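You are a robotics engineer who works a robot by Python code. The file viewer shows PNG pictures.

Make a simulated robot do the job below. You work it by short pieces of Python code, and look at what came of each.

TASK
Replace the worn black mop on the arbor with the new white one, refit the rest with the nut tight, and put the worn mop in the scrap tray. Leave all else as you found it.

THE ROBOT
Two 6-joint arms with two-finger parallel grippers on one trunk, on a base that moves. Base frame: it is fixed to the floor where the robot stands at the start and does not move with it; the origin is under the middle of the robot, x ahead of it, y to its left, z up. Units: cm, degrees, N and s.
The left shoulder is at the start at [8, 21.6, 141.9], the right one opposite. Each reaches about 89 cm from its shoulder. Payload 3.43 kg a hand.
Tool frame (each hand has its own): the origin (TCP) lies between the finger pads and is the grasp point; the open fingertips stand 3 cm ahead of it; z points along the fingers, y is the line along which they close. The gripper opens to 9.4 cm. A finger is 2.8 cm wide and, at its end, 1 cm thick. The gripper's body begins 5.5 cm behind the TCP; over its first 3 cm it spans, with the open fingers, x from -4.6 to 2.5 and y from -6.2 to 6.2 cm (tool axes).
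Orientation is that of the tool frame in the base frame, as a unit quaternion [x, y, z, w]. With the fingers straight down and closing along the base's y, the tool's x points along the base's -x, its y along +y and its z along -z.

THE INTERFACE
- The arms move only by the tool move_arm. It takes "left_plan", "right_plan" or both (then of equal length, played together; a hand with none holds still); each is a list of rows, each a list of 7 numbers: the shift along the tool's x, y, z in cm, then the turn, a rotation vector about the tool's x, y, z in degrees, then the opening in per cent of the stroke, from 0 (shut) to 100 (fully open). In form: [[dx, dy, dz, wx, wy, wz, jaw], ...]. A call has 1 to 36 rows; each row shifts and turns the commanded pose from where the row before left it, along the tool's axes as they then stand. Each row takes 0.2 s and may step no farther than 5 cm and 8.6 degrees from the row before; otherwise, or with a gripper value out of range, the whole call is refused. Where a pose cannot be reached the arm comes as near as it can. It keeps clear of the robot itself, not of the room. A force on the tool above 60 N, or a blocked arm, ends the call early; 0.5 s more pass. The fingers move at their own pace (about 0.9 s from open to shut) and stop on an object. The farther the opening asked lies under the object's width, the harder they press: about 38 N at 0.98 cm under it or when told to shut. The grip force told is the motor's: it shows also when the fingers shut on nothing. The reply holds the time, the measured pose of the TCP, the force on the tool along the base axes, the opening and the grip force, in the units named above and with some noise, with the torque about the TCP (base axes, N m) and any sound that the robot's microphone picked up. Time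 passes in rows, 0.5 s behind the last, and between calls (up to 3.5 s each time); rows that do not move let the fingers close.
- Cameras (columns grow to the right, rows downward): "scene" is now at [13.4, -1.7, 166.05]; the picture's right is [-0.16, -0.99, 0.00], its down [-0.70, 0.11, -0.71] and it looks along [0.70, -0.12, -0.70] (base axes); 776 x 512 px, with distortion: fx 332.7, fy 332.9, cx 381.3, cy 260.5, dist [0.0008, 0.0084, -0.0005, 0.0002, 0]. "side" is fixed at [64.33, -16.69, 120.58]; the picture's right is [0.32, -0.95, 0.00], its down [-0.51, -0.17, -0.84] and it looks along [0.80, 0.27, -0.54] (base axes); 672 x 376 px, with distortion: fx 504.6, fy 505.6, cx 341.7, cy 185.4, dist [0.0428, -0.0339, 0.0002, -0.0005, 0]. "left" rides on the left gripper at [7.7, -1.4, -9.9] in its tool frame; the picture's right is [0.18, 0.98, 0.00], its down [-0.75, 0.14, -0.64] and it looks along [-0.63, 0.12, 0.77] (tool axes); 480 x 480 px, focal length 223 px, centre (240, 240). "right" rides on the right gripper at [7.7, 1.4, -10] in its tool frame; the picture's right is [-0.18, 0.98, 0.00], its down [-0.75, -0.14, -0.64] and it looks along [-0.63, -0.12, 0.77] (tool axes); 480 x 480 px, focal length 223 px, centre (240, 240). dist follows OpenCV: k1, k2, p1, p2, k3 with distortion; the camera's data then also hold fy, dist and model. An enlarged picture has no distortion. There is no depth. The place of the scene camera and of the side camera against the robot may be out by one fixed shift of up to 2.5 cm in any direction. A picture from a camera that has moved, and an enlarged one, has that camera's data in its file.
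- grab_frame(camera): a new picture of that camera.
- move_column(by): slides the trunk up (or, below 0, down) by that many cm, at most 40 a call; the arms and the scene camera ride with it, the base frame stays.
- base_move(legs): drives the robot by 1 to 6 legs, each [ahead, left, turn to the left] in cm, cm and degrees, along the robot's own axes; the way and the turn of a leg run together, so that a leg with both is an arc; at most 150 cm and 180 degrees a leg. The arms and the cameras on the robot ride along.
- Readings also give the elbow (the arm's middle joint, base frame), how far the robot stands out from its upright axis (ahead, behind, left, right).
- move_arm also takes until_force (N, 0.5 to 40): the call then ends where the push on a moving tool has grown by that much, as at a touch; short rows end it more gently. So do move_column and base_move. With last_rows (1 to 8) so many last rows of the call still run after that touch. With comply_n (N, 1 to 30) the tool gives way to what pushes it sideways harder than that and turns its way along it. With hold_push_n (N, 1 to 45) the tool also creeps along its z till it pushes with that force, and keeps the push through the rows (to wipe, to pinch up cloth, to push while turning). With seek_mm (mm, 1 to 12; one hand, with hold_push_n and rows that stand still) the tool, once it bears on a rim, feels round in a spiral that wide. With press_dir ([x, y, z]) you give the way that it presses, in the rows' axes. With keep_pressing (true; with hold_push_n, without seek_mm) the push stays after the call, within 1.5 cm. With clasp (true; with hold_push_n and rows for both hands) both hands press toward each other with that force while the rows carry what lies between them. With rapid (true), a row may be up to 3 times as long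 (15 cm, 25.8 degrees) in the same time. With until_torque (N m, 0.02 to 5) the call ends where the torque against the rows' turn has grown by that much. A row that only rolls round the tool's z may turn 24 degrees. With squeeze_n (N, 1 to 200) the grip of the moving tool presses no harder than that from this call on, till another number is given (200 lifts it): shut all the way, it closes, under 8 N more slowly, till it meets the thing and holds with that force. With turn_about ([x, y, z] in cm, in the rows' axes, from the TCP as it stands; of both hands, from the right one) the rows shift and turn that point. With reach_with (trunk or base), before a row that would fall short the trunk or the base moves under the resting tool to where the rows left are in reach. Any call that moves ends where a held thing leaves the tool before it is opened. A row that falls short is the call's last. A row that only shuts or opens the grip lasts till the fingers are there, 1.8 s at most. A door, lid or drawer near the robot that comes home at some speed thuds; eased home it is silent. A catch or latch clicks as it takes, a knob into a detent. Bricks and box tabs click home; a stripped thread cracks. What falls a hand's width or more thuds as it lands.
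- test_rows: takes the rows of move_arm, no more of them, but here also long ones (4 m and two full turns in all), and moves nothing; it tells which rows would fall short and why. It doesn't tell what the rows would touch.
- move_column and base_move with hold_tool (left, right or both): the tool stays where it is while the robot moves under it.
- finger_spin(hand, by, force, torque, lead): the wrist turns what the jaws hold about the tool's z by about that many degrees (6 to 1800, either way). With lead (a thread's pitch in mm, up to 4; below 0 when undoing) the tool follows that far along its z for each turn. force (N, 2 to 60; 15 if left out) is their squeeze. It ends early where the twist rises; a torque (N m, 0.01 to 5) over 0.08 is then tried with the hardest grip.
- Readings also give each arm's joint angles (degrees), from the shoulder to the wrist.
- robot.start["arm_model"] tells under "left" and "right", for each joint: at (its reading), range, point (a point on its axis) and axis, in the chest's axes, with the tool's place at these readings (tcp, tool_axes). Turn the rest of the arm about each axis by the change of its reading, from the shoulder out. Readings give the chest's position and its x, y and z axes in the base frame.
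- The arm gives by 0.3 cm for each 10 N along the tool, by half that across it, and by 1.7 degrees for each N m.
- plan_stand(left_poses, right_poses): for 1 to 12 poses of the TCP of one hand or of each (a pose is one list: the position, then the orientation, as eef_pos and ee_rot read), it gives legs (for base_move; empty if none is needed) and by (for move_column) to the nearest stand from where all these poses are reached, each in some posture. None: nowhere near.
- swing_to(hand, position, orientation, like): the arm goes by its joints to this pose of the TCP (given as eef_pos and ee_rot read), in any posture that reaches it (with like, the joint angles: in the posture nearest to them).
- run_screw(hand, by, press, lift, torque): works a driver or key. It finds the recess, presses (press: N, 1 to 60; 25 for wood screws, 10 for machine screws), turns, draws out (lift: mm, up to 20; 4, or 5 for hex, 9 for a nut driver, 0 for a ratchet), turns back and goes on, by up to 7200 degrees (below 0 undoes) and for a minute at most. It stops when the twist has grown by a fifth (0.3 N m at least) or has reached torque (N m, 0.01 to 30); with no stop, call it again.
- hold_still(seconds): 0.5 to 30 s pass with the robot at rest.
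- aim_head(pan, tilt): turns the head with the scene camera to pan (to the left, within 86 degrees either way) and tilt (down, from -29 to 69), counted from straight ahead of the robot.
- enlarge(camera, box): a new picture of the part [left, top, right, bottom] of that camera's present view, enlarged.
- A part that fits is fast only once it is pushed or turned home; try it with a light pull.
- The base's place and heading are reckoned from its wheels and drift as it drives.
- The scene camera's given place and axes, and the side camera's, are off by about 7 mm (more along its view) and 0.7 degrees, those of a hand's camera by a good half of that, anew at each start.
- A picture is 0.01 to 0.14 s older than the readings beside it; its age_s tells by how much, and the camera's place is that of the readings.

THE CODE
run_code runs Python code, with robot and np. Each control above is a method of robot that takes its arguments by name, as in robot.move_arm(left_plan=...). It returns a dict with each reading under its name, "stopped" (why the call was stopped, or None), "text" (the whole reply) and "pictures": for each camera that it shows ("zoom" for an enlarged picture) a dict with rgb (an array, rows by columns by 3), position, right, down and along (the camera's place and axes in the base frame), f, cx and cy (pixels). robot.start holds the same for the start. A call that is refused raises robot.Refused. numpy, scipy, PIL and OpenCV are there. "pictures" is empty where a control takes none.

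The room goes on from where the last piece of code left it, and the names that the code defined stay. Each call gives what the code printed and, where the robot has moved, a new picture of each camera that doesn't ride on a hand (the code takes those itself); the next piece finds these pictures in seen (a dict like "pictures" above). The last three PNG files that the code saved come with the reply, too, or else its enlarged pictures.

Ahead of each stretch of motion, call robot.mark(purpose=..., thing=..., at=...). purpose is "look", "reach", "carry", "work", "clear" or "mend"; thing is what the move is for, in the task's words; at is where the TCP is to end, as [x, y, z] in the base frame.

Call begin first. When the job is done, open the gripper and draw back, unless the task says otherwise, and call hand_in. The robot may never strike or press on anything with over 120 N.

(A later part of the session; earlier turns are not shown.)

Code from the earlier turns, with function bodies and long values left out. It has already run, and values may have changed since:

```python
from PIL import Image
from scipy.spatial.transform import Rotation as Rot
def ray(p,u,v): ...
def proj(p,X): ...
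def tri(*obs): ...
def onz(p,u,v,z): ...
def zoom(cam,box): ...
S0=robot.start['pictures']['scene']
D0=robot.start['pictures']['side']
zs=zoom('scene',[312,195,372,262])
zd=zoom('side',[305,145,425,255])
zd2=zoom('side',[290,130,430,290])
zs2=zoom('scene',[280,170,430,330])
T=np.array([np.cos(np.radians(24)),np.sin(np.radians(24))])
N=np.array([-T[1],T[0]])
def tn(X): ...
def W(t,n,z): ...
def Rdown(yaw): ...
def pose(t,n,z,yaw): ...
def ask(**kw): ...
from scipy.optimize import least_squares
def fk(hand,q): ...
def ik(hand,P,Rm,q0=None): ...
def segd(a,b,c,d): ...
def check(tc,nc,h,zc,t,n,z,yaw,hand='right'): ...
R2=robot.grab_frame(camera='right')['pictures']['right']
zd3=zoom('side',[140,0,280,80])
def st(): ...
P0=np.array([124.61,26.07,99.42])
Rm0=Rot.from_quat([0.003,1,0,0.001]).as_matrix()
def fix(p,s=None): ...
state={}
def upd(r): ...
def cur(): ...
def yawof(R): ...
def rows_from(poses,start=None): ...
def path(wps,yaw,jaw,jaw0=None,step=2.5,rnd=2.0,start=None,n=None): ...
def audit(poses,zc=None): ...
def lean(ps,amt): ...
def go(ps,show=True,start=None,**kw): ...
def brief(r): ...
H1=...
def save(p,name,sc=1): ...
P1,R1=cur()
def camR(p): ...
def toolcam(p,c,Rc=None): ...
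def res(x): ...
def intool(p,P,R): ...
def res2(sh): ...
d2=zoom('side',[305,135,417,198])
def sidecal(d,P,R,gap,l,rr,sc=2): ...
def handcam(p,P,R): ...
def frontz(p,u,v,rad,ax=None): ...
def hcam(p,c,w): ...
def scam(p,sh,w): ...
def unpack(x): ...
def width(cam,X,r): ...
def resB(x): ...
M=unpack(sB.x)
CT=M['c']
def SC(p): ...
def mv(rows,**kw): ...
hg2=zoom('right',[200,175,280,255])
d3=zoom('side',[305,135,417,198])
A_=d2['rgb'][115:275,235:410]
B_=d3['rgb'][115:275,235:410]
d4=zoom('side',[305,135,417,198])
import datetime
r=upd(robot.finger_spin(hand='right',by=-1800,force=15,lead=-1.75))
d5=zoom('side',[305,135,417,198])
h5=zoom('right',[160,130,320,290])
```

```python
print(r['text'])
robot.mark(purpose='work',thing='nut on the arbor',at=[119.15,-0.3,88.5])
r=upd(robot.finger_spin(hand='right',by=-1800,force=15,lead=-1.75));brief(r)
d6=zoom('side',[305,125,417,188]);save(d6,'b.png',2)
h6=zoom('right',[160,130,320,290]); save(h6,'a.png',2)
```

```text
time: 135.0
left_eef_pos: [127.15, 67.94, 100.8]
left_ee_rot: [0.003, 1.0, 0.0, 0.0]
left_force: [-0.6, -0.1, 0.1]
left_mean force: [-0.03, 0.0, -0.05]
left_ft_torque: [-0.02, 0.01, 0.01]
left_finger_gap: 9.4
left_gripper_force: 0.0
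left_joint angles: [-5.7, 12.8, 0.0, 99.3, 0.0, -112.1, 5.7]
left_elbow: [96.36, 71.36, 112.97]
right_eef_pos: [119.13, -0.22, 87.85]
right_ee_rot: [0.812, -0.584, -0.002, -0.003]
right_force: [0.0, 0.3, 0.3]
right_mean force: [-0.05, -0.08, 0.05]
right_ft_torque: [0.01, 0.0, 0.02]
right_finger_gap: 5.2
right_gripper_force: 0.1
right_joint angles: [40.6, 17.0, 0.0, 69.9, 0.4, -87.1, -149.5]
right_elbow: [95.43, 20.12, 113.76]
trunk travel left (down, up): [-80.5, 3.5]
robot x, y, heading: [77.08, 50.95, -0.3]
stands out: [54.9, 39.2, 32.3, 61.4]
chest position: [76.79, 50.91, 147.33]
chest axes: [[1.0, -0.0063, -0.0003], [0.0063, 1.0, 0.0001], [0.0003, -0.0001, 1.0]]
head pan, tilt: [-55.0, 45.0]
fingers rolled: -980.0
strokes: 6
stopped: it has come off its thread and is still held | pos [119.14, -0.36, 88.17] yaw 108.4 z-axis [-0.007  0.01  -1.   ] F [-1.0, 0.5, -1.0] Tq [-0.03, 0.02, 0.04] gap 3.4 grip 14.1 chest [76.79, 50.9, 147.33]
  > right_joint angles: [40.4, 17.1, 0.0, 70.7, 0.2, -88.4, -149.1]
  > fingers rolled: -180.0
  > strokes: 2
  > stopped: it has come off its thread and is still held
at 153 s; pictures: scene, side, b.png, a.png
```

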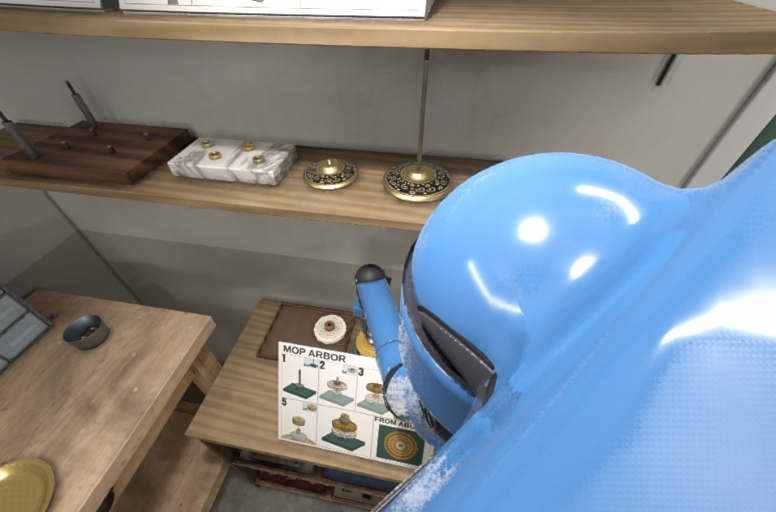

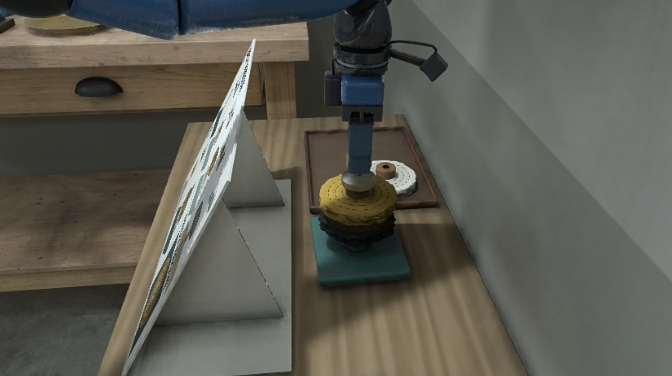

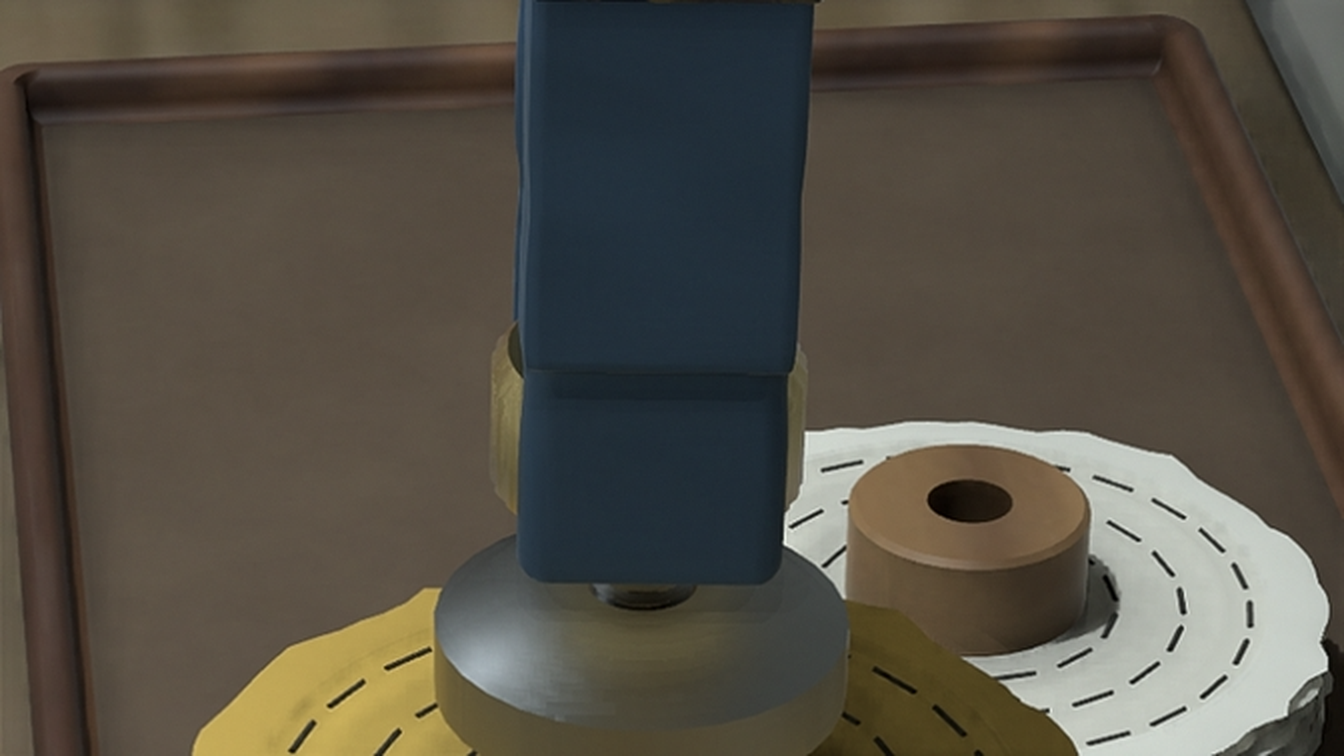

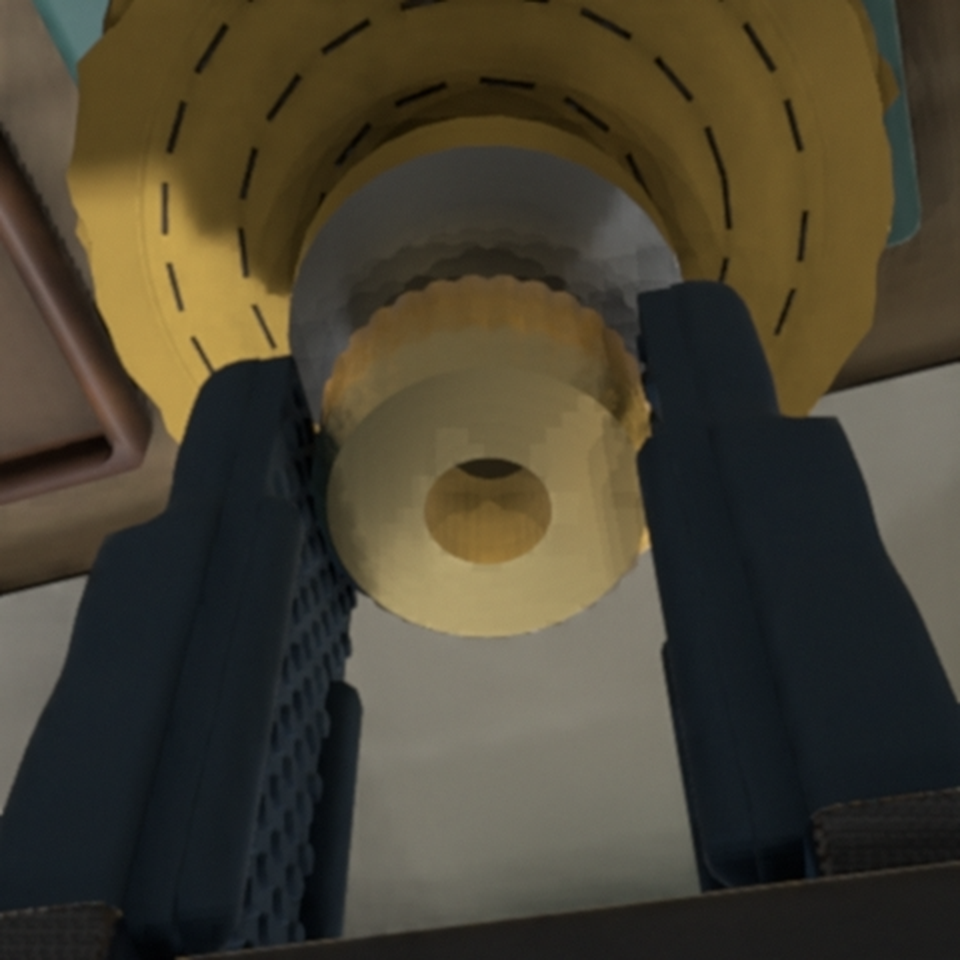

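```python
pairs=[((zs,345,151),(zd,314,58)),((zs,338,119),(zd,407,74)),((zs,541,385),(zd2,454,337)),((zs,345,481),(zd2,241,358)),((zs,514,178),(zd2,518,168)),((zs2,293,41),(D0,403,114)),((S0,233,214),(D0,188,122)),((zs2,136,25),(D0,254,39)),((zs2,286,207),(D0,230,181))]
def f(x):
    o=[]
    o+=list((proj(scam(zs,x[:3],x[3:6]),M['nut'])[0]-[345,151])/2);o+=list((proj(scam(zs,x[:3],x[3:6]),M['wh'])[0]-[338,119])/2)
    for (a,ua,va),(b,ub,vb) in pairs[2:]:
        o1,d1_=ray(scam(a,x[:3],x[3:6]),ua,va);o2,d2_=ray(SC(b),ub,vb);c=np.cross(d1_,d2_);o.append((o1-o2)@c/np.linalg.norm(c)/0.25)
    return o+list((x[:3]-M['sh'])/1.2)+list(x[3:6]/0.7)
s=least_squares(f,np.r_[M['sh'],0,0,0]);print(s.x.round(2),s.fun.round(1));S0c=lambda p:scam(p,s0x[:3],s0x[3:6]);s0x=s.x
for nm,((a,ua,va),(b,ub,vb)) in zip('nut white baseR baseL tray farR farL signfar signnear'.split(),pairs):
    X,e=tri((S0c(a),ua,va),(SC(b),ub,vb));print(nm,X,tn(X))
zt=70.2
for nm,uv in dict(c1=(324.5,377),c2=(447,305),c3=(233,214),c4=(326,183)).items(): print(nm,tn(onz(S0c(S0),*uv,zt)))
for nm,uv in dict(sb1=(197,437),sb2=(346,367)).items(): print(nm,tn(onz(S0c(zs2),*uv,zt)))
GT=np.array([onz(S0c(zs2),*uv,zt+2.5) for uv in [(417,350),(536,323),(583,425),(456,462)]]);print([tn(g) for g in GT],GT.mean(0),tn(GT.mean(0)))
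print('sign far top',tri((handcam(R2,P0,Rot.from_matrix(Rm0)),(1364-960)/2,288),(SC(zd3),545,181)))
print('table by hand cam: base corners',tri((handcam(H1,P1,R1),347/2,182/2),(SC(zd2),454,337)),tri((handcam(H1,P1,R1),532/2,91/2),(SC(zd2),241,358)))
```

```text
[-2.15  0.25 -0.56  0.46 -0.05  0.12] [ 0.1  0.1 -0.2  0.2 -0.1 -0.5 -0.3  0.1 -0.2 -0.   0.3  0.1  0.2 -0.4
  0.7 -0.1  0.2]
nut [119.05  -0.25  85.62] [108.7 -48.7  85.6]
white [137.81   0.14  74.12] [126.  -55.9  74.1]
baseR [114.93  -9.26  71.64] [101.2 -55.2  71.6]
baseL [108.65   1.83  72.23] [100.  -42.5  72.2]
tray [133.99  -9.91  71.33] [118.4 -63.6  71.3]
farR [170.46   3.95  69.27] [157.3 -65.7  69.3]
farL [149.    48.5   70.12] [155.8 -16.3  70.1]
signfar [133.12  21.44  96.11] [130.3 -34.6  96.1]
signnear [94.55  4.41 96.5 ] [ 88.2 -34.4  96.5]
c1 [ 58.2 -16.3  70.2]
c2 [ 58.5 -65.   70.2]
c3 [155.7 -16.3  70.2]
c4 [155.6 -65.3  70.2]
sb1 [ 87.9 -19.5  70.2]
sb2 [ 87.8 -38.3  70.2]
[array([ 83.5, -45.6,  72.7]), array([ 79.3, -59.7,  72.7]), array([ 64. , -55.1,  72.7]), array([ 67.5, -40.8,  72.7])] [ 87.695 -16.015  72.7  ] [ 73.6 -50.3  72.7]
sign far top (array([132.58,  21.01,  96.39]), [0.03, 0.03])
table by hand cam: base corners (array([115.12,  -9.26,  71.49]), [0.03, 0.03]) (array([109.51,   2.12,  71.43]), [0.04, 0.04])
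at 153 s; pictures: none, as the robot has not moved
```

```python
TRI=np.array([[-19.5,70],[-34.5,96.5],[-38.5,70]])
def dsign(X):
    X=np.atleast_2d(X);t=X[:,:2]@T;Q=np.c_[X[:,:2]@N,X[:,2]];ds=[];ins=np.ones(len(X),bool)
    for i in range(3):
        a,b=TRI[i],TRI[(i+1)%3];u=np.clip((Q-a)@(b-a)/((b-a)@(b-a)),0,1);ds.append(np.linalg.norm(Q-(a+u[:,None]*(b-a)),axis=1))
        ins&=((b-a)[0]*(Q-a)[:,1]-(b-a)[1]*(Q-a)[:,0])>=0
    d=np.where(ins,0,np.min(ds,0));return np.hypot(d,np.maximum(0,np.maximum(87.8-t,t-130.5)))
BOX=np.array([[x,y,z] for x in(-4.6,-1,2.5) for y in(-6.2,-3,0,3,6.2) for z in(-5.5,-9,-12)])
def audit(poses,zc=None,held=0,verbose=False):
    C=np.array(state['chest position'],float)
    if zc: C[2]=zc
    Rb=Rot.from_euler('z',state['robot x, y, heading'][2],degrees=True).as_matrix();q=state['right_joint angles'];rows=[]
    for P,Rn,j in poses:
        q,e=ik('right',Rb.T@(P-C),Rb.T@Rn.as_matrix(),q);pts=fk('right',q)[2]@Rb.T+C;s=np.linspace(0,1,15)[:,None]
        fa=min(dsign(pts[4]+(pts[5]-pts[4])*s).min()-4.4,dsign(pts[3]+(pts[4]-pts[3])*s).min()-5.5)
        B=P+Rn.apply(BOX);cam=P+Rn.apply([8.5,1.4,-11])
        bd=min(dsign(B).min(),dsign(cam)[0]-3,dsign(P+Rn.apply([0,0,4]))[0]-held)
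        wl=min((B[:,:2]@N).min(),cam[:2]@N-3)+65.5
        rows.append([e,fa,bd,wl,q[0],q[3],q[5],q[6]])
        if verbose: print(tn(P),np.round(rows[-1],1))
    rows=np.array(rows);print('n',len(rows),'max err %.2f | min forearm %.1f body %.1f wall %.1f | j1 max %.0f, elbow min %.0f, pitch min %.0f, roll %.0f..%.0f'%(rows[:,0].max(),*rows[:,1:4].min(0),rows[:,4].max(),rows[:,5].min(),rows[:,6].min(),rows[:,7].min(),rows[:,7].max()))
def carry(lift,wps,yaw,jaw,step=2.8,rnd=5,nl=4):
    p,R=cur();e=np.array([0.12,0.35,0.65,1.0]) if nl==4 else np.linspace(0,1,nl+1)[1:]
    a=[(p+np.array([0,0,lift*k]),R,jaw) for k in e]
    b=path(wps,yaw,jaw,step=step,rnd=rnd,start=a[-1][:2])
    if len(a)+len(b)>36: b=path(wps,yaw,jaw,rnd=rnd,start=a[-1][:2],n=36-len(a))
    return a+b
NUTP=W(78.5,-23,0)
ps=carry(2.2,[[118.3,-0.8,92],W(82,-48.5,92),W(76,-40,89),NUTP+[0,0,80],NUTP+[0,0,75.2]],16,0)
audit(ps);print(robot.test_rows(right_plan=rows_from(ps))['text'])
rw=np.array(rows_from(ps));print(np.linalg.norm(rw[:,:3],axis=1).round(1),np.linalg.norm(rw[:,3:6],axis=1).round(1))
for nm,P in dict(black=[119.1,-.3,80.4],washer=W(72.5,-30,73.3),yellow=W(79.5,-37,75.4),grey=W(74,-50,75.8)).items():
    print(nm,end=' ');audit([(np.array(P),Rdown(16),0)])
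```

```text
n 32 max err 0.00 | min forearm 8.6 body 4.7 wall 5.3 | j1 max 101, elbow min 71, pitch min -98, roll -149..-117
right hand would fall short: row 25, 26, 27, 28, 29, 30 (row 25: the arm would meet the robot's body; short by 1.1 cm and 2.0 degrees; no clear posture reaches the last pose from here; it does with the base 10.0 cm ahead and 0.0 to the left; it does with the tool turned by [-14.0, -4.0, 0.0] degrees about the base axes; with reach_with the robot looks for a place from which the rows are in reach)
[0.3 0.5 0.7 0.8 1.1 1.3 1.6 1.8 1.9 2.1 2.2 2.4 2.5 2.6 2.6 2.7 2.7 2.7
 2.7 2.7 2.7 2.6 2.6 2.5 2.4 2.2 2.1 1.9 1.7 1.5 1.3 1.1] [0.  0.  0.  0.  1.7 2.  2.4 2.7 3.  3.2 3.4 3.6 3.8 3.9 4.  4.1 4.2 4.2
 4.2 4.2 4.1 4.  3.9 3.8 3.6 3.4 3.2 3.  2.7 2.4 2.  1.7]
black n 1 max err 0.00 | min forearm 4.9 body 6.1 wall 10.0 | j1 max 40, elbow min 49, pitch min -71, roll -57..-57
washer n 1 max err 0.00 | min forearm 9.9 body 9.9 wall 28.7 | j1 max 103, elbow min 69, pitch min -64, roll -119..-119
yellow n 1 max err 0.00 | min forearm 2.8 body 2.9 wall 21.7 | j1 max 84, elbow min 70, pitch min -68, roll -100..-100
grey n 1 max err 0.00 | min forearm 9.1 body 11.3 wall 8.7 | j1 max 86, elbow min 24, pitch min -54, roll -102..-102
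at 153 s; pictures: scene, side
```

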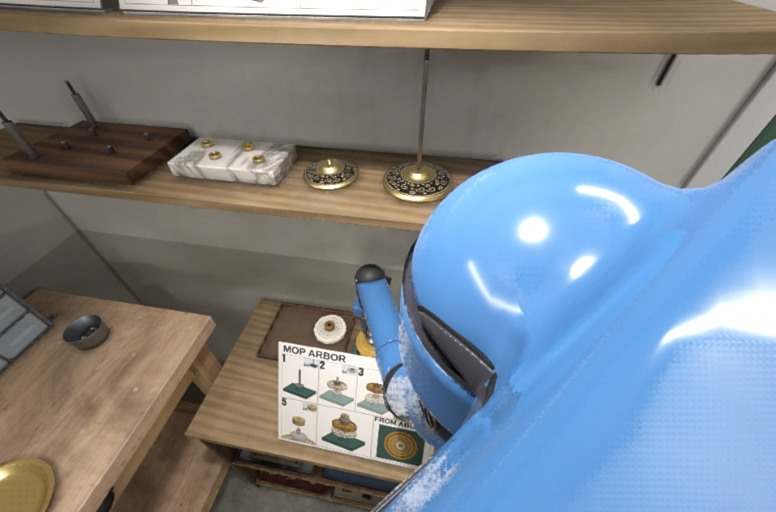

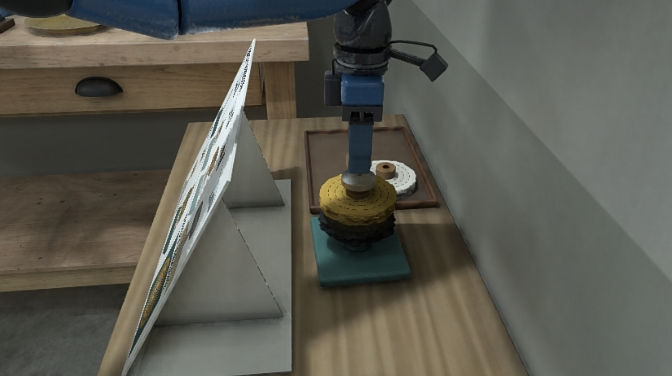

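```python
def tst(poses):
    return robot.test_rows(right_plan=rows_from(poses))['text']
p,R=cur()
for t,n in [(79,-27),(79,-30),(79,-33),(74,-30),(72,-33),(70,-36),(76,-36),(68,-36),(80,-40)]:
    q=[(p+[0,0,3],R,0),(W(82,-48.5,91),Rdown(50),0),(W(t,n-3,84),Rdown(20),0),(W(t,n,79),Rdown(16),0),(W(t,n,73.2),Rdown(16),0)]
    print((t,n),tst(q)[:130],end=' | ');audit(q[-1:])
for t,n in [(92,-46),(92,-50),(91,-55),(89,-47),(88,-52)]:
  for z in (73.3,75.4):
    q=[(p+[0,0,3],R,0),(W(t,n,90),Rdown(16),0),(W(t,n,z),Rdown(16),0)]
    print((t,n,z),tst(q)[:100],end=' | ');audit(q[-1:])
```

```text
(79, -27) right hand would fall short: row 3, 4, 5 (row 3: the arm would meet the robot's body; short by 1.7 cm and 3.0 degrees; another pos | n 1 max err 0.00 | min forearm 5.8 body 3.8 wall 31.7 | j1 max 94, elbow min 77, pitch min -63, roll -110..-110
(79, -30) every row is in reach | n 1 max err 0.00 | min forearm 4.7 body 3.4 wall 28.7 | j1 max 90, elbow min 73, pitch min -64, roll -107..-107
(79, -33) every row is in reach | n 1 max err 0.00 | min forearm 3.9 body 3.4 wall 25.7 | j1 max 88, elbow min 69, pitch min -64, roll -104..-104
(74, -30) every row is in reach | n 1 max err 0.00 | min forearm 8.8 body 8.4 wall 28.7 | j1 max 100, elbow min 70, pitch min -64, roll -116..-116
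(72, -33) every row is in reach | n 1 max err 0.00 | min forearm 9.2 body 10.4 wall 25.7 | j1 max 100, elbow min 63, pitch min -64, roll -116..-116
(70, -36) every row is in reach | n 1 max err 0.00 | min forearm 9.7 body 12.4 wall 22.7 | j1 max 100, elbow min 56, pitch min -62, roll -116..-116
(76, -36) every row is in reach | n 1 max err 0.00 | min forearm 5.5 body 6.4 wall 22.7 | j1 max 91, elbow min 62, pitch min -63, roll -107..-107
(68, -36) every row is in reach | n 1 max err 0.00 | min forearm 11.0 body 14.4 wall 22.7 | j1 max 103, elbow min 53, pitch min -61, roll -119..-119
(80, -40) every row is in reach | n 1 max err 0.00 | min forearm 1.7 body 2.4 wall 18.7 | j1 max 82, elbow min 57, pitch min -63, roll -98..-98
(92, -46, 73.3) every row is in reach | n 1 max err 0.00 | min forearm -0.7 body 2.3 wall 12.7 | j1 max 62, elbow min 44, pitch min -59, roll -78..-78
(92, -46, 75.4) every row is in reach | n 1 max err 0.00 | min forearm -0.1 body 2.6 wall 12.7 | j1 max 62, elbow min 53, pitch min -65, roll -78..-78
(92, -50, 73.3) every row is in reach | n 1 max err 0.00 | min forearm 4.0 body 6.3 wall 8.7 | j1 max 62, elbow min 18, pitch min -48, roll -78..-78
(92, -50, 75.4) every row is in reach | n 1 max err 0.00 | min forearm 2.9 body 6.6 wall 8.7 | j1 max 62, elbow min 38, pitch min -60, roll -78..-78
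(91, -55, 73.3) right hand would fall short: row 3 (row 3: the arm is stretched; short by 3.6 cm and 0.0 degrees; th | n 1 max err 2.83 | min forearm 7.2 body 11.2 wall 3.7 | j1 max 64, elbow min 12, pitch min -46, roll -80..-80
(91, -55, 75.4) right hand would fall short: row 3 (row 3: the arm is stretched; short by 1.7 cm and 0.0 degrees; th | n 1 max err 1.39 | min forearm 8.5 body 11.5 wall 3.7 | j1 max 64, elbow min 12, pitch min -48, roll -80..-80
(89, -47, 73.3) every row is in reach | n 1 max err 0.00 | min forearm 0.0 body 3.3 wall 11.7 | j1 max 66, elbow min 40, pitch min -58, roll -82..-82
(89, -47, 75.4) every row is in reach | n 1 max err 0.00 | min forearm 0.6 body 3.6 wall 11.7 | j1 max 66, elbow min 50, pitch min -64, roll -82..-82
(88, -52, 73.3) right hand would fall short: row 3 (row 3: the arm is stretched; short by 0.7 cm and 0.0 degrees; th | n 1 max err 1.04 | min forearm 5.7 body 8.4 wall 6.7 | j1 max 67, elbow min 12, pitch min -45, roll -84..-84
(88, -52, 75.4) every row is in reach | n 1 max err 0.00 | min forearm 5.3 body 8.7 wall 6.7 | j1 max 67, elbow min 26, pitch min -55, roll -84..-84
at 153 s; pictures: scene, side
```

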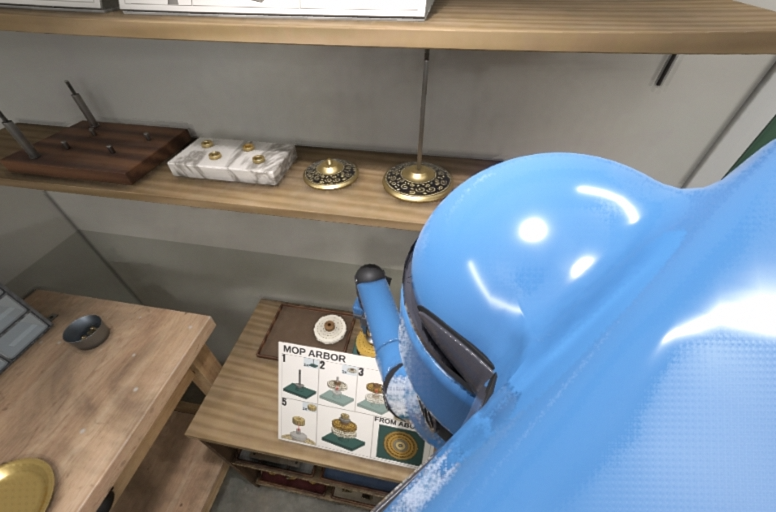

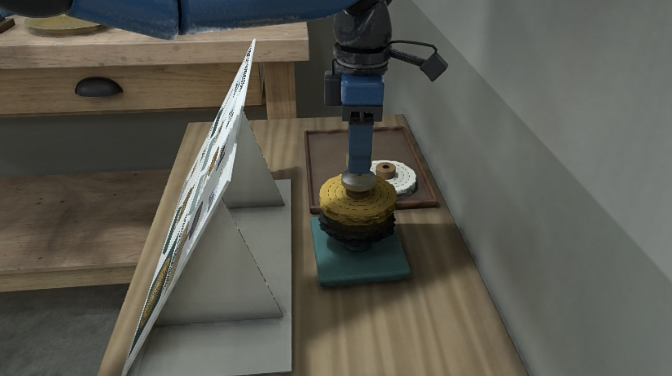

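```python
NUTP=W(70.5,-33.5,0)
ps=carry(2.2,[[118.3,-0.8,91.8],W(84,-48,91),W(74,-40,85),NUTP+[0,0,78.5],NUTP+[0,0,74.9]],16,0)
audit(ps);tt=tst(ps);print(tt)
if 'short' not in tt:
    robot.mark(purpose='carry',thing='nut',at=list((NUTP+[0,0,73.5]).round(1)))
    r=go(ps,squeeze_n=20)
    h7=zoom('right',[120,90,360,330]);save(h7,'a.png',2)
    d7=zoom('side',[305,135,417,198]);save(d7,'b.png',2)
```

```text
n 28 max err 0.00 | min forearm 8.6 body 6.1 wall 5.3 | j1 max 102, elbow min 67, pitch min -97, roll -149..-118
every row is in reach
stopped: None | pos [78.17, -1.86, 75.24] yaw 16.3 z-axis [-0.002 -0.002 -1.   ] F [-0.2, 0.9, -1.9] Tq [0.01, 0.01, 0.02] gap 3.4 grip 19.2 chest [76.78, 50.89, 147.33]
  > right_joint angles: [101.3, 0.3, 0.0, 67.5, -0.2, -67.7, -118.0]
  > right joints allow a turn about the tool's z of: [290.0, -50.0]
at 159 s; pictures: scene, side, a.png, b.png
```

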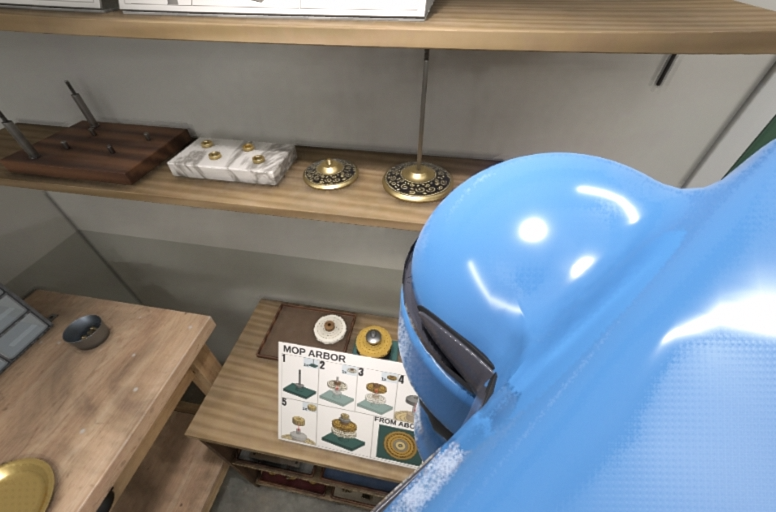

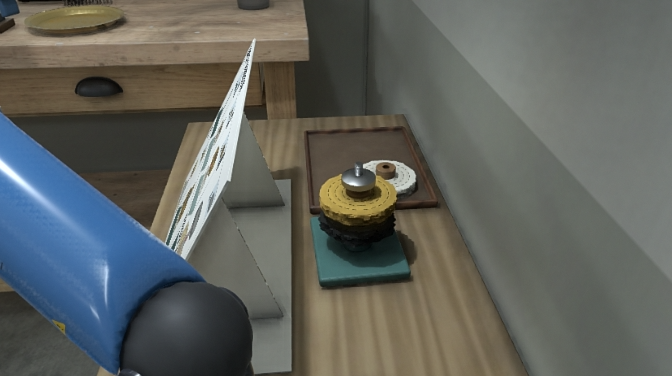

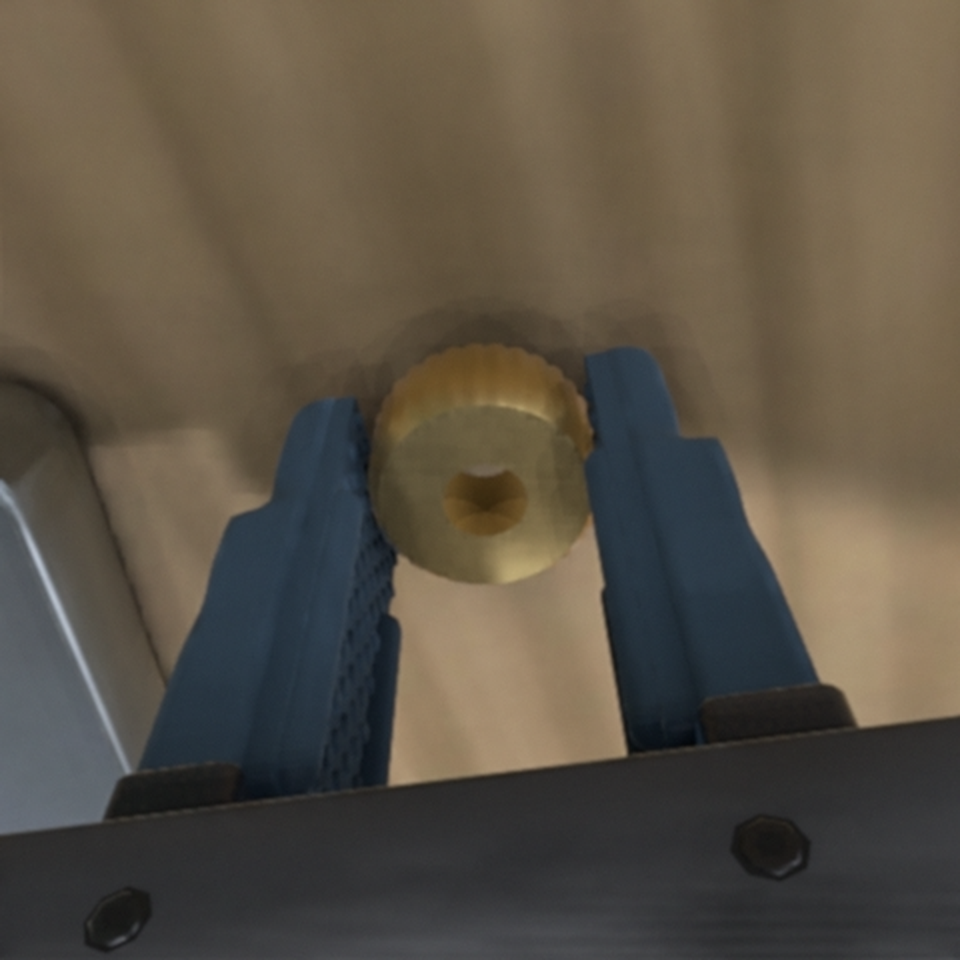

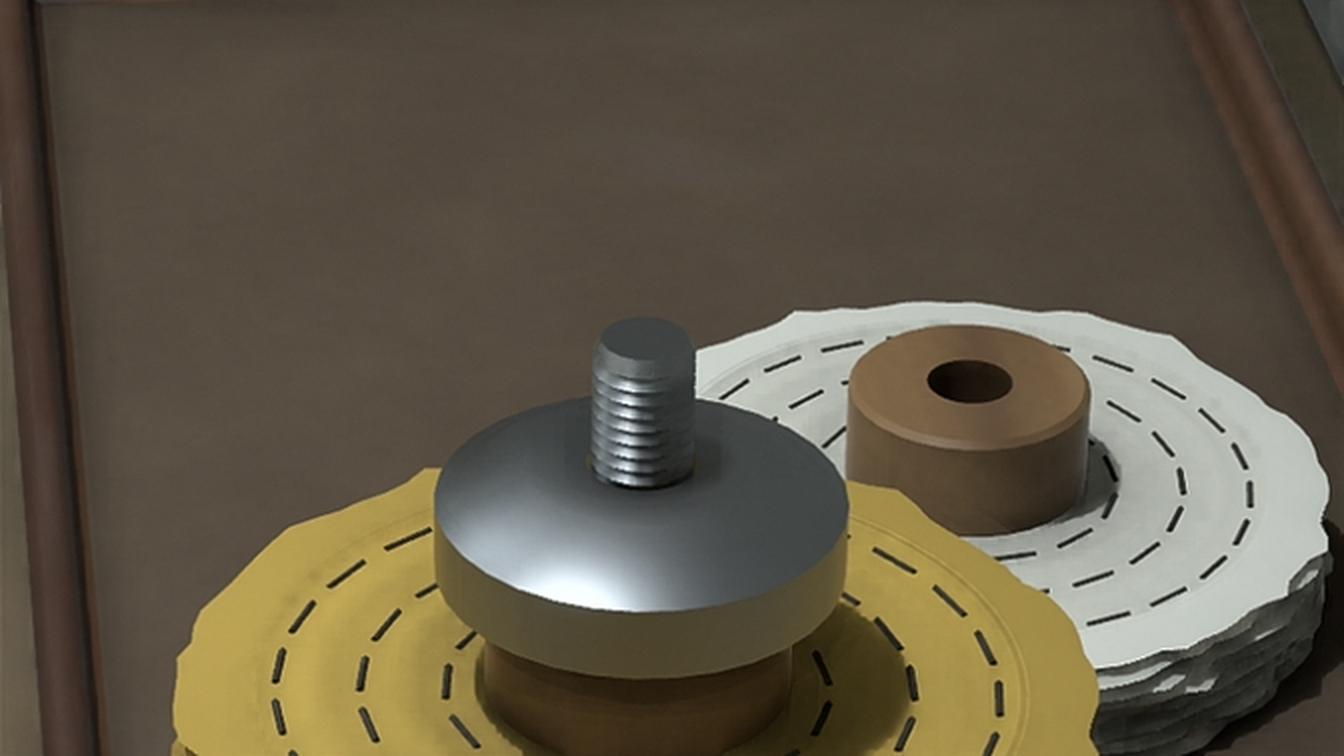

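```python
r=mv([[0,0,0.45,0,0,0,0]]*2+[[0,0,0.25,0,0,0,0]]*7,until_force=2.5)
h8=zoom('right',[160,130,320,290]);save(h8,'a.png',2)
```

```text
stopped: stopped in row 8 (right hand): the force on the tool changed by as much as was asked; the commanded pose now lies on the row's line, as far along as the tool got | pos [78.07, -1.9, 73.27] yaw 16.3 z-axis [-0.004 -0.001 -1.   ] F [0.1, -0.4, -0.8] Tq [-0.02, 0.03, -0.01] gap 3.4 grip 19.5 chest [76.77, 50.87, 147.33]
  > right_joint angles: [101.3, 2.3, 0.0, 61.3, -0.2, -63.5, -118.0]
  > right joints allow a turn about the tool's z of: [290.0, -50.0]
  > stopped in row 8 (right hand): the force on the tool changed by as much as was asked; the commanded pose now lies on the row's line, as far along as the tool got
at 161 s; pictures: scene, side, a.png
```

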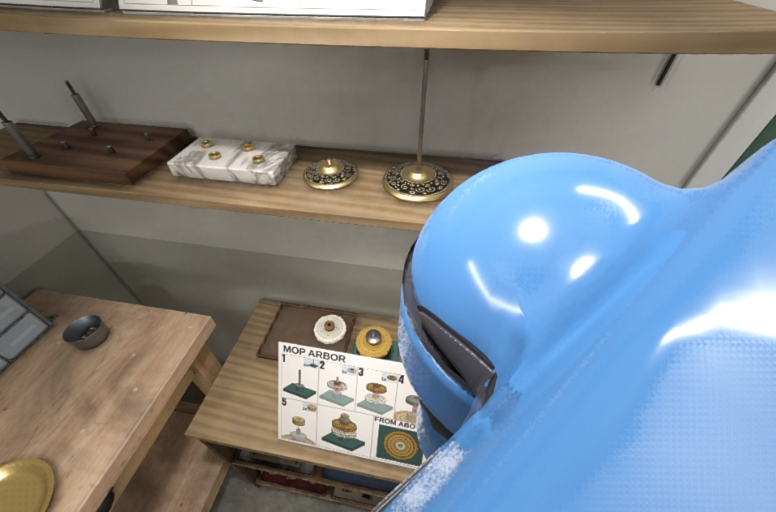

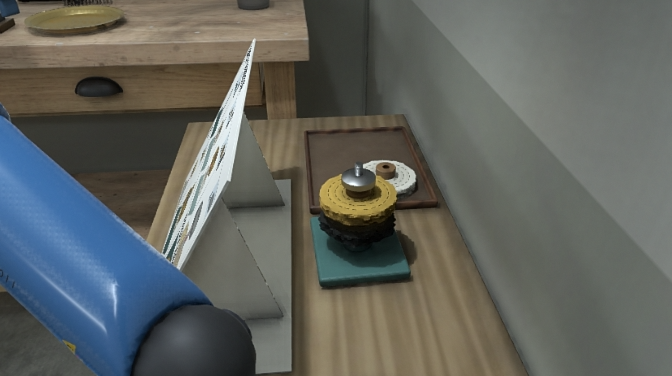

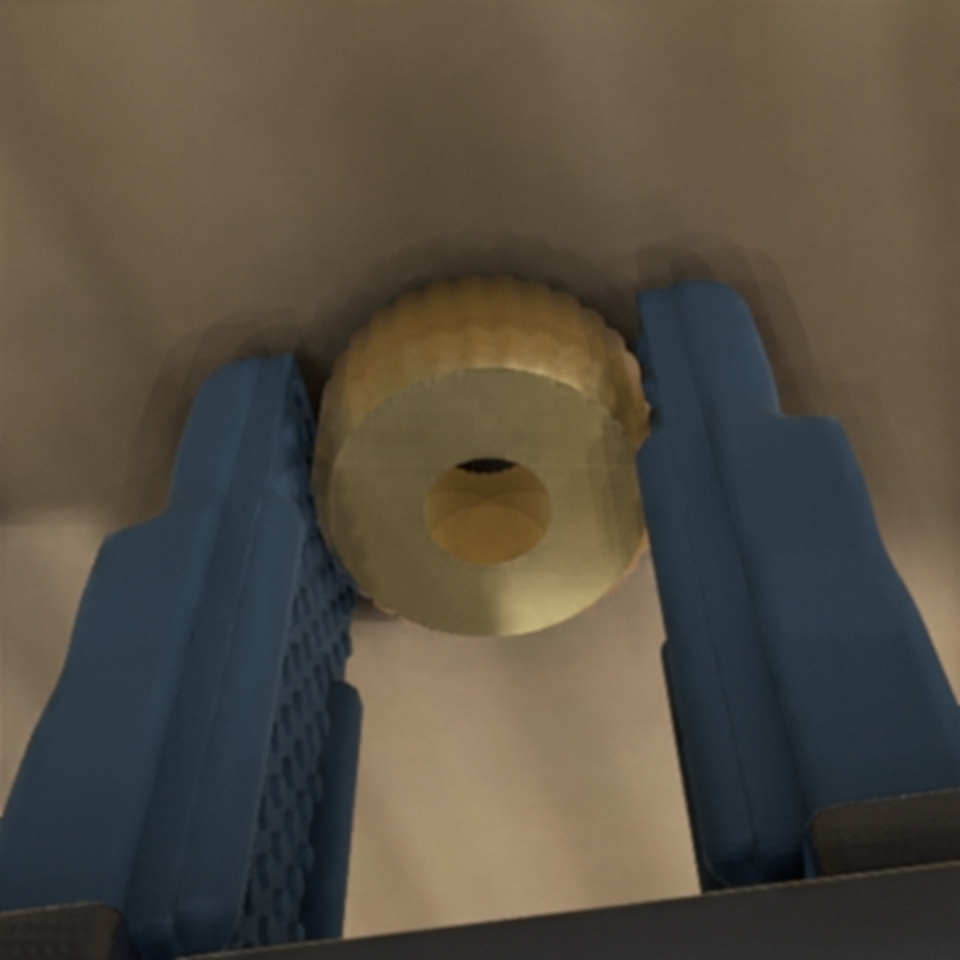

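```python
NUT_SET=cur();AXIS=np.array([119.14,-0.29,0])
def release_and(wps,yaw,jaw_open,jaw_end,step=2.8,rnd=5,hold=3,lift=2.0):
    p,R=cur();a=[(p,R,jaw_open)]*hold+[(p+[0,0,lift*0.3],R,jaw_open),(p+[0,0,lift],R,jaw_open)]
    b=path(wps,yaw,jaw_end,jaw0=jaw_open,step=step,rnd=rnd,start=a[-1][:2])
    if len(a)+len(b)>36: b=path(wps,yaw,jaw_end,jaw0=jaw_open,rnd=rnd,start=a[-1][:2],n=36-len(a))
    return a+b
p,R=cur()
ps=release_and([p+[0,0,6],W(74,-40,85),W(84,-48,90.5),AXIS+[-1,0,91.5],AXIS+[0,0,88.5],AXIS+[0,0,86.6]],16,56,72,rnd=4)
audit(ps);tt=tst(ps);print(tt);print([tn(x[0]).tolist() for x in ps[-8:]])
if 'short' not in tt:
    robot.mark(purpose='reach',thing='washer',at=[119.14,-0.29,85.55])
    r=go(ps)
    h9=zoom('right',[160,130,320,290]);save(h9,'a.png',2)
    d9=zoom('side',[305,140,417,203]);save(d9,'b.png',2)
```

```text
n 30 max err 0.00 | min forearm 7.6 body 4.8 wall 10.0 | j1 max 101, elbow min 61, pitch min -96, roll -118..-57
every row is in reach
[[99.6, -48.2, 91.2], [101.9, -48.2, 91.3], [104.2, -48.3, 91.3], [106.2, -48.3, 91.2], [107.9, -48.4, 90.6], [108.5, -48.6, 89.1], [108.7, -48.7, 87.7], [108.7, -48.7, 86.6]]
stopped: None | pos [118.93, -0.38, 86.81] yaw 15.9 z-axis [ 0.004  0.001 -1.   ] F [-0.3, 0.8, -0.4] Tq [0.03, -0.01, 0.01] gap 6.79 grip 0.0 chest [76.78, 50.91, 147.33]
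  > right_joint angles: [40.8, 17.0, 0.0, 67.9, 0.3, -84.8, -57.1]
  > right joints allow a turn about the tool's z of: [230.0, -110.0]
at 167 s; pictures: scene, side, a.png, b.png
```

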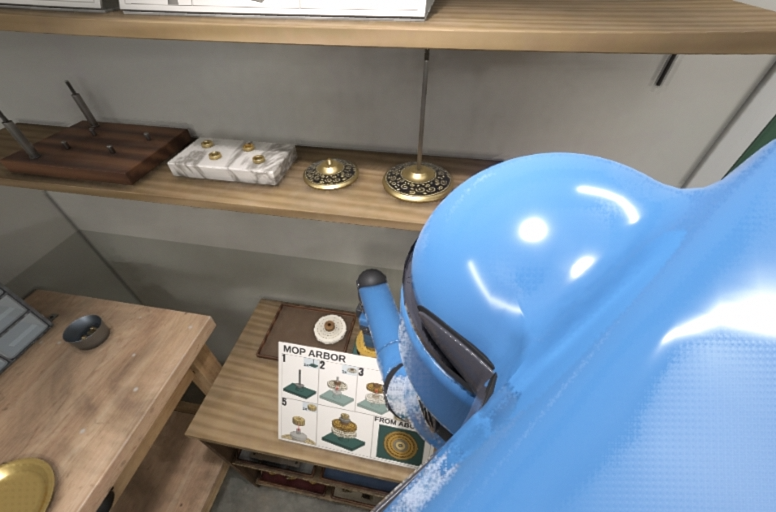

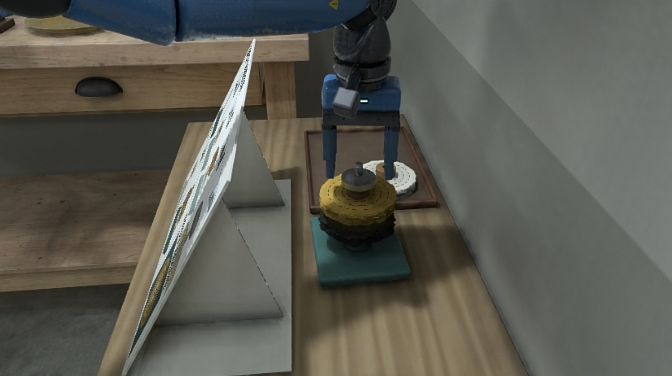

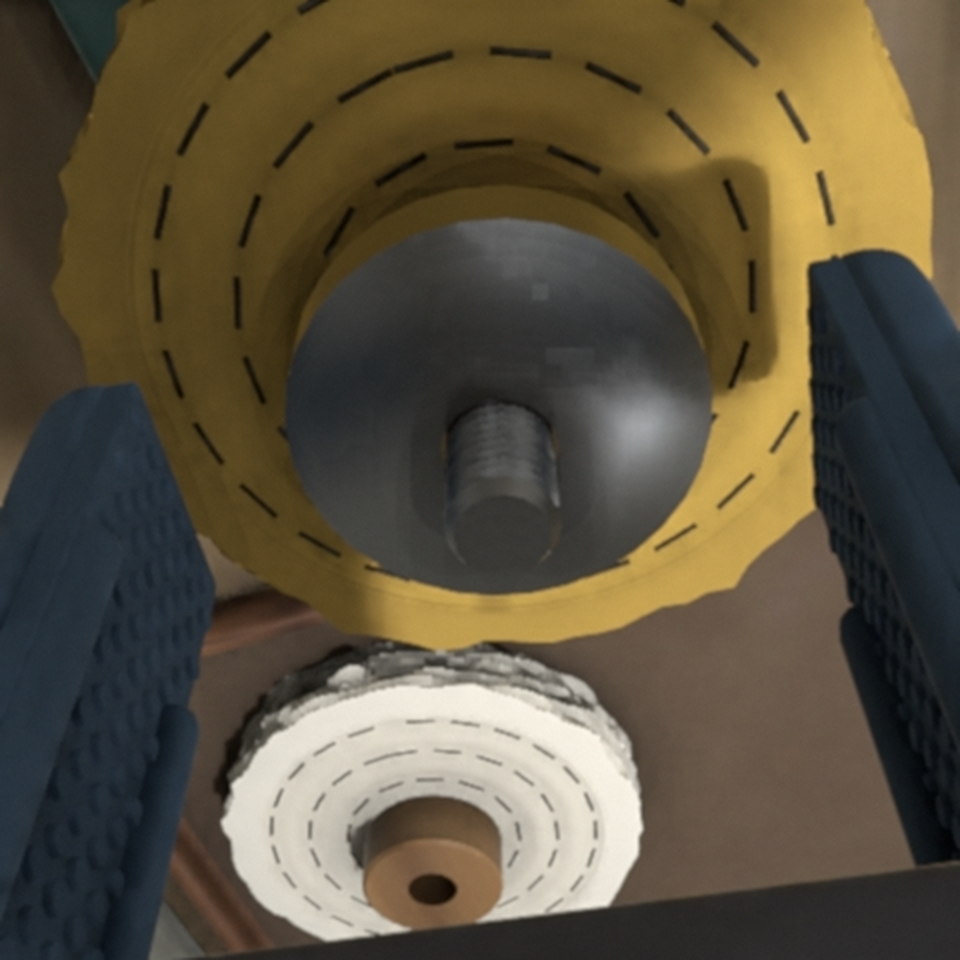

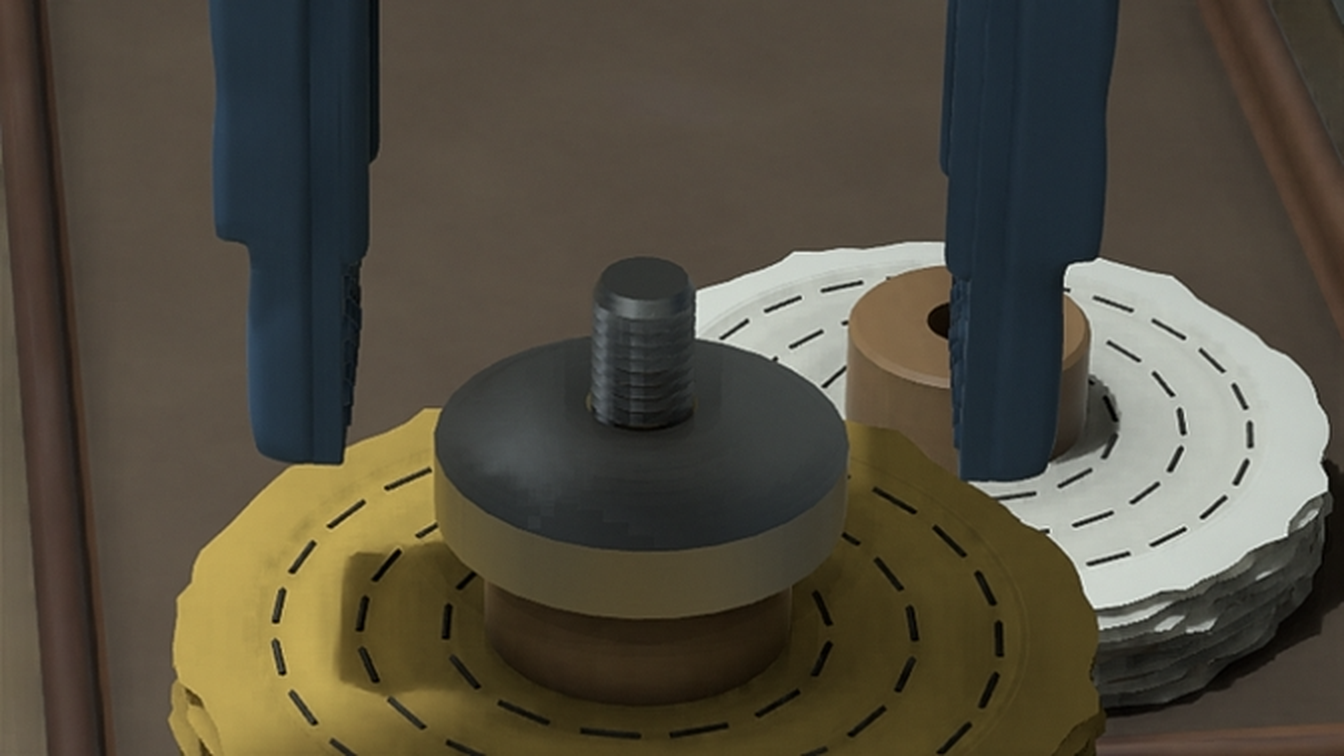

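```python
def locate(hp,huv,dp,duv,l,rr,gap=None):
    """point seen by hand and side camera, in the tool frame; side camera tied to the fingertips"""
    P,R=cur();gap=gap or state['right_finger_gap'];g=gap/2+M['dl'];w=M['w']
    def f(d):
        q=SC(dp);return list(proj(q,P+d+R.apply([w,g,3]))[0]-np.array(l)/2)+list(proj(q,P+d+R.apply([w,-g,3]))[0]-np.array(rr)/2)+list(d/0.12)
    s=least_squares(f,np.zeros(3));Pt=P+s.x
    X,e=tri((toolcam(hp,CT),huv[0]/2,huv[1]/2),(intool(SC(dp),Pt,R),duv[0]/2,duv[1]/2))
    print('TCP corr',s.x.round(2),'res',s.fun[:4].round(1),'| in tool',X,e,'| world',(Pt+R.apply(X)).round(2));return X,Pt
X,Pt=locate(h9,(503,536),d9,(644,277),(342,464),(961,480))
AX=np.array([119.1,-0.25,0])
for nm,v,rad in [('washer top edge',549,2.37),('washer bottom',618,2.37),('hub bottom',704,1.8)]: print(nm,frontz(SC(d9),643/2,v/2,rad))
```

```text
TCP corr [-0.04 -0.06 -0.03] res [ 0.4  0.3 -0.5 -0.3] | in tool [-0.15  0.14  1.33] [0.01, 0.01] | world [119.    -0.26  85.45]
washer top edge 83.26
washer bottom 82.32
hub bottom 80.75
at 167 s; pictures: none, as the robot has not moved
```

```python
robot.mark(purpose='reach',thing='washer',at=[119.05,-0.26,85.5])
r=mv([[-0.1,0.09,0.6,0,0,0,66],[-0.05,0.05,0.5,0,0,0,62],[0,0,0.17,0,0,0,58],[0,0,0,0,0,0,0],[0,0,0,0,0,0,0]],squeeze_n=20)
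WASH_G=cur()
hW=zoom('right',[160,130,320,290]);save(hW,'a.png',2)
dW=zoom('side',[305,140,417,203]);save(dW,'b.png',2)
```

```text
stopped: None | pos [119.16, -0.3, 85.55] yaw 16.0 z-axis [ 0.004 -0.001 -1.   ] F [-0.3, -1.2, 1.1] Tq [0.03, 0.03, -0.04] gap 4.71 grip 18.9 chest [76.76, 50.92, 147.33]
  > right_mean force: [0.17, -0.49, 1.13]
  > right_joint angles: [40.5, 17.5, 0.0, 64.9, 0.2, -82.2, -56.7]
  > right joints allow a turn about the tool's z of: [220.0, -110.0]
at 169 s; pictures: scene, side, a.png, b.png
```

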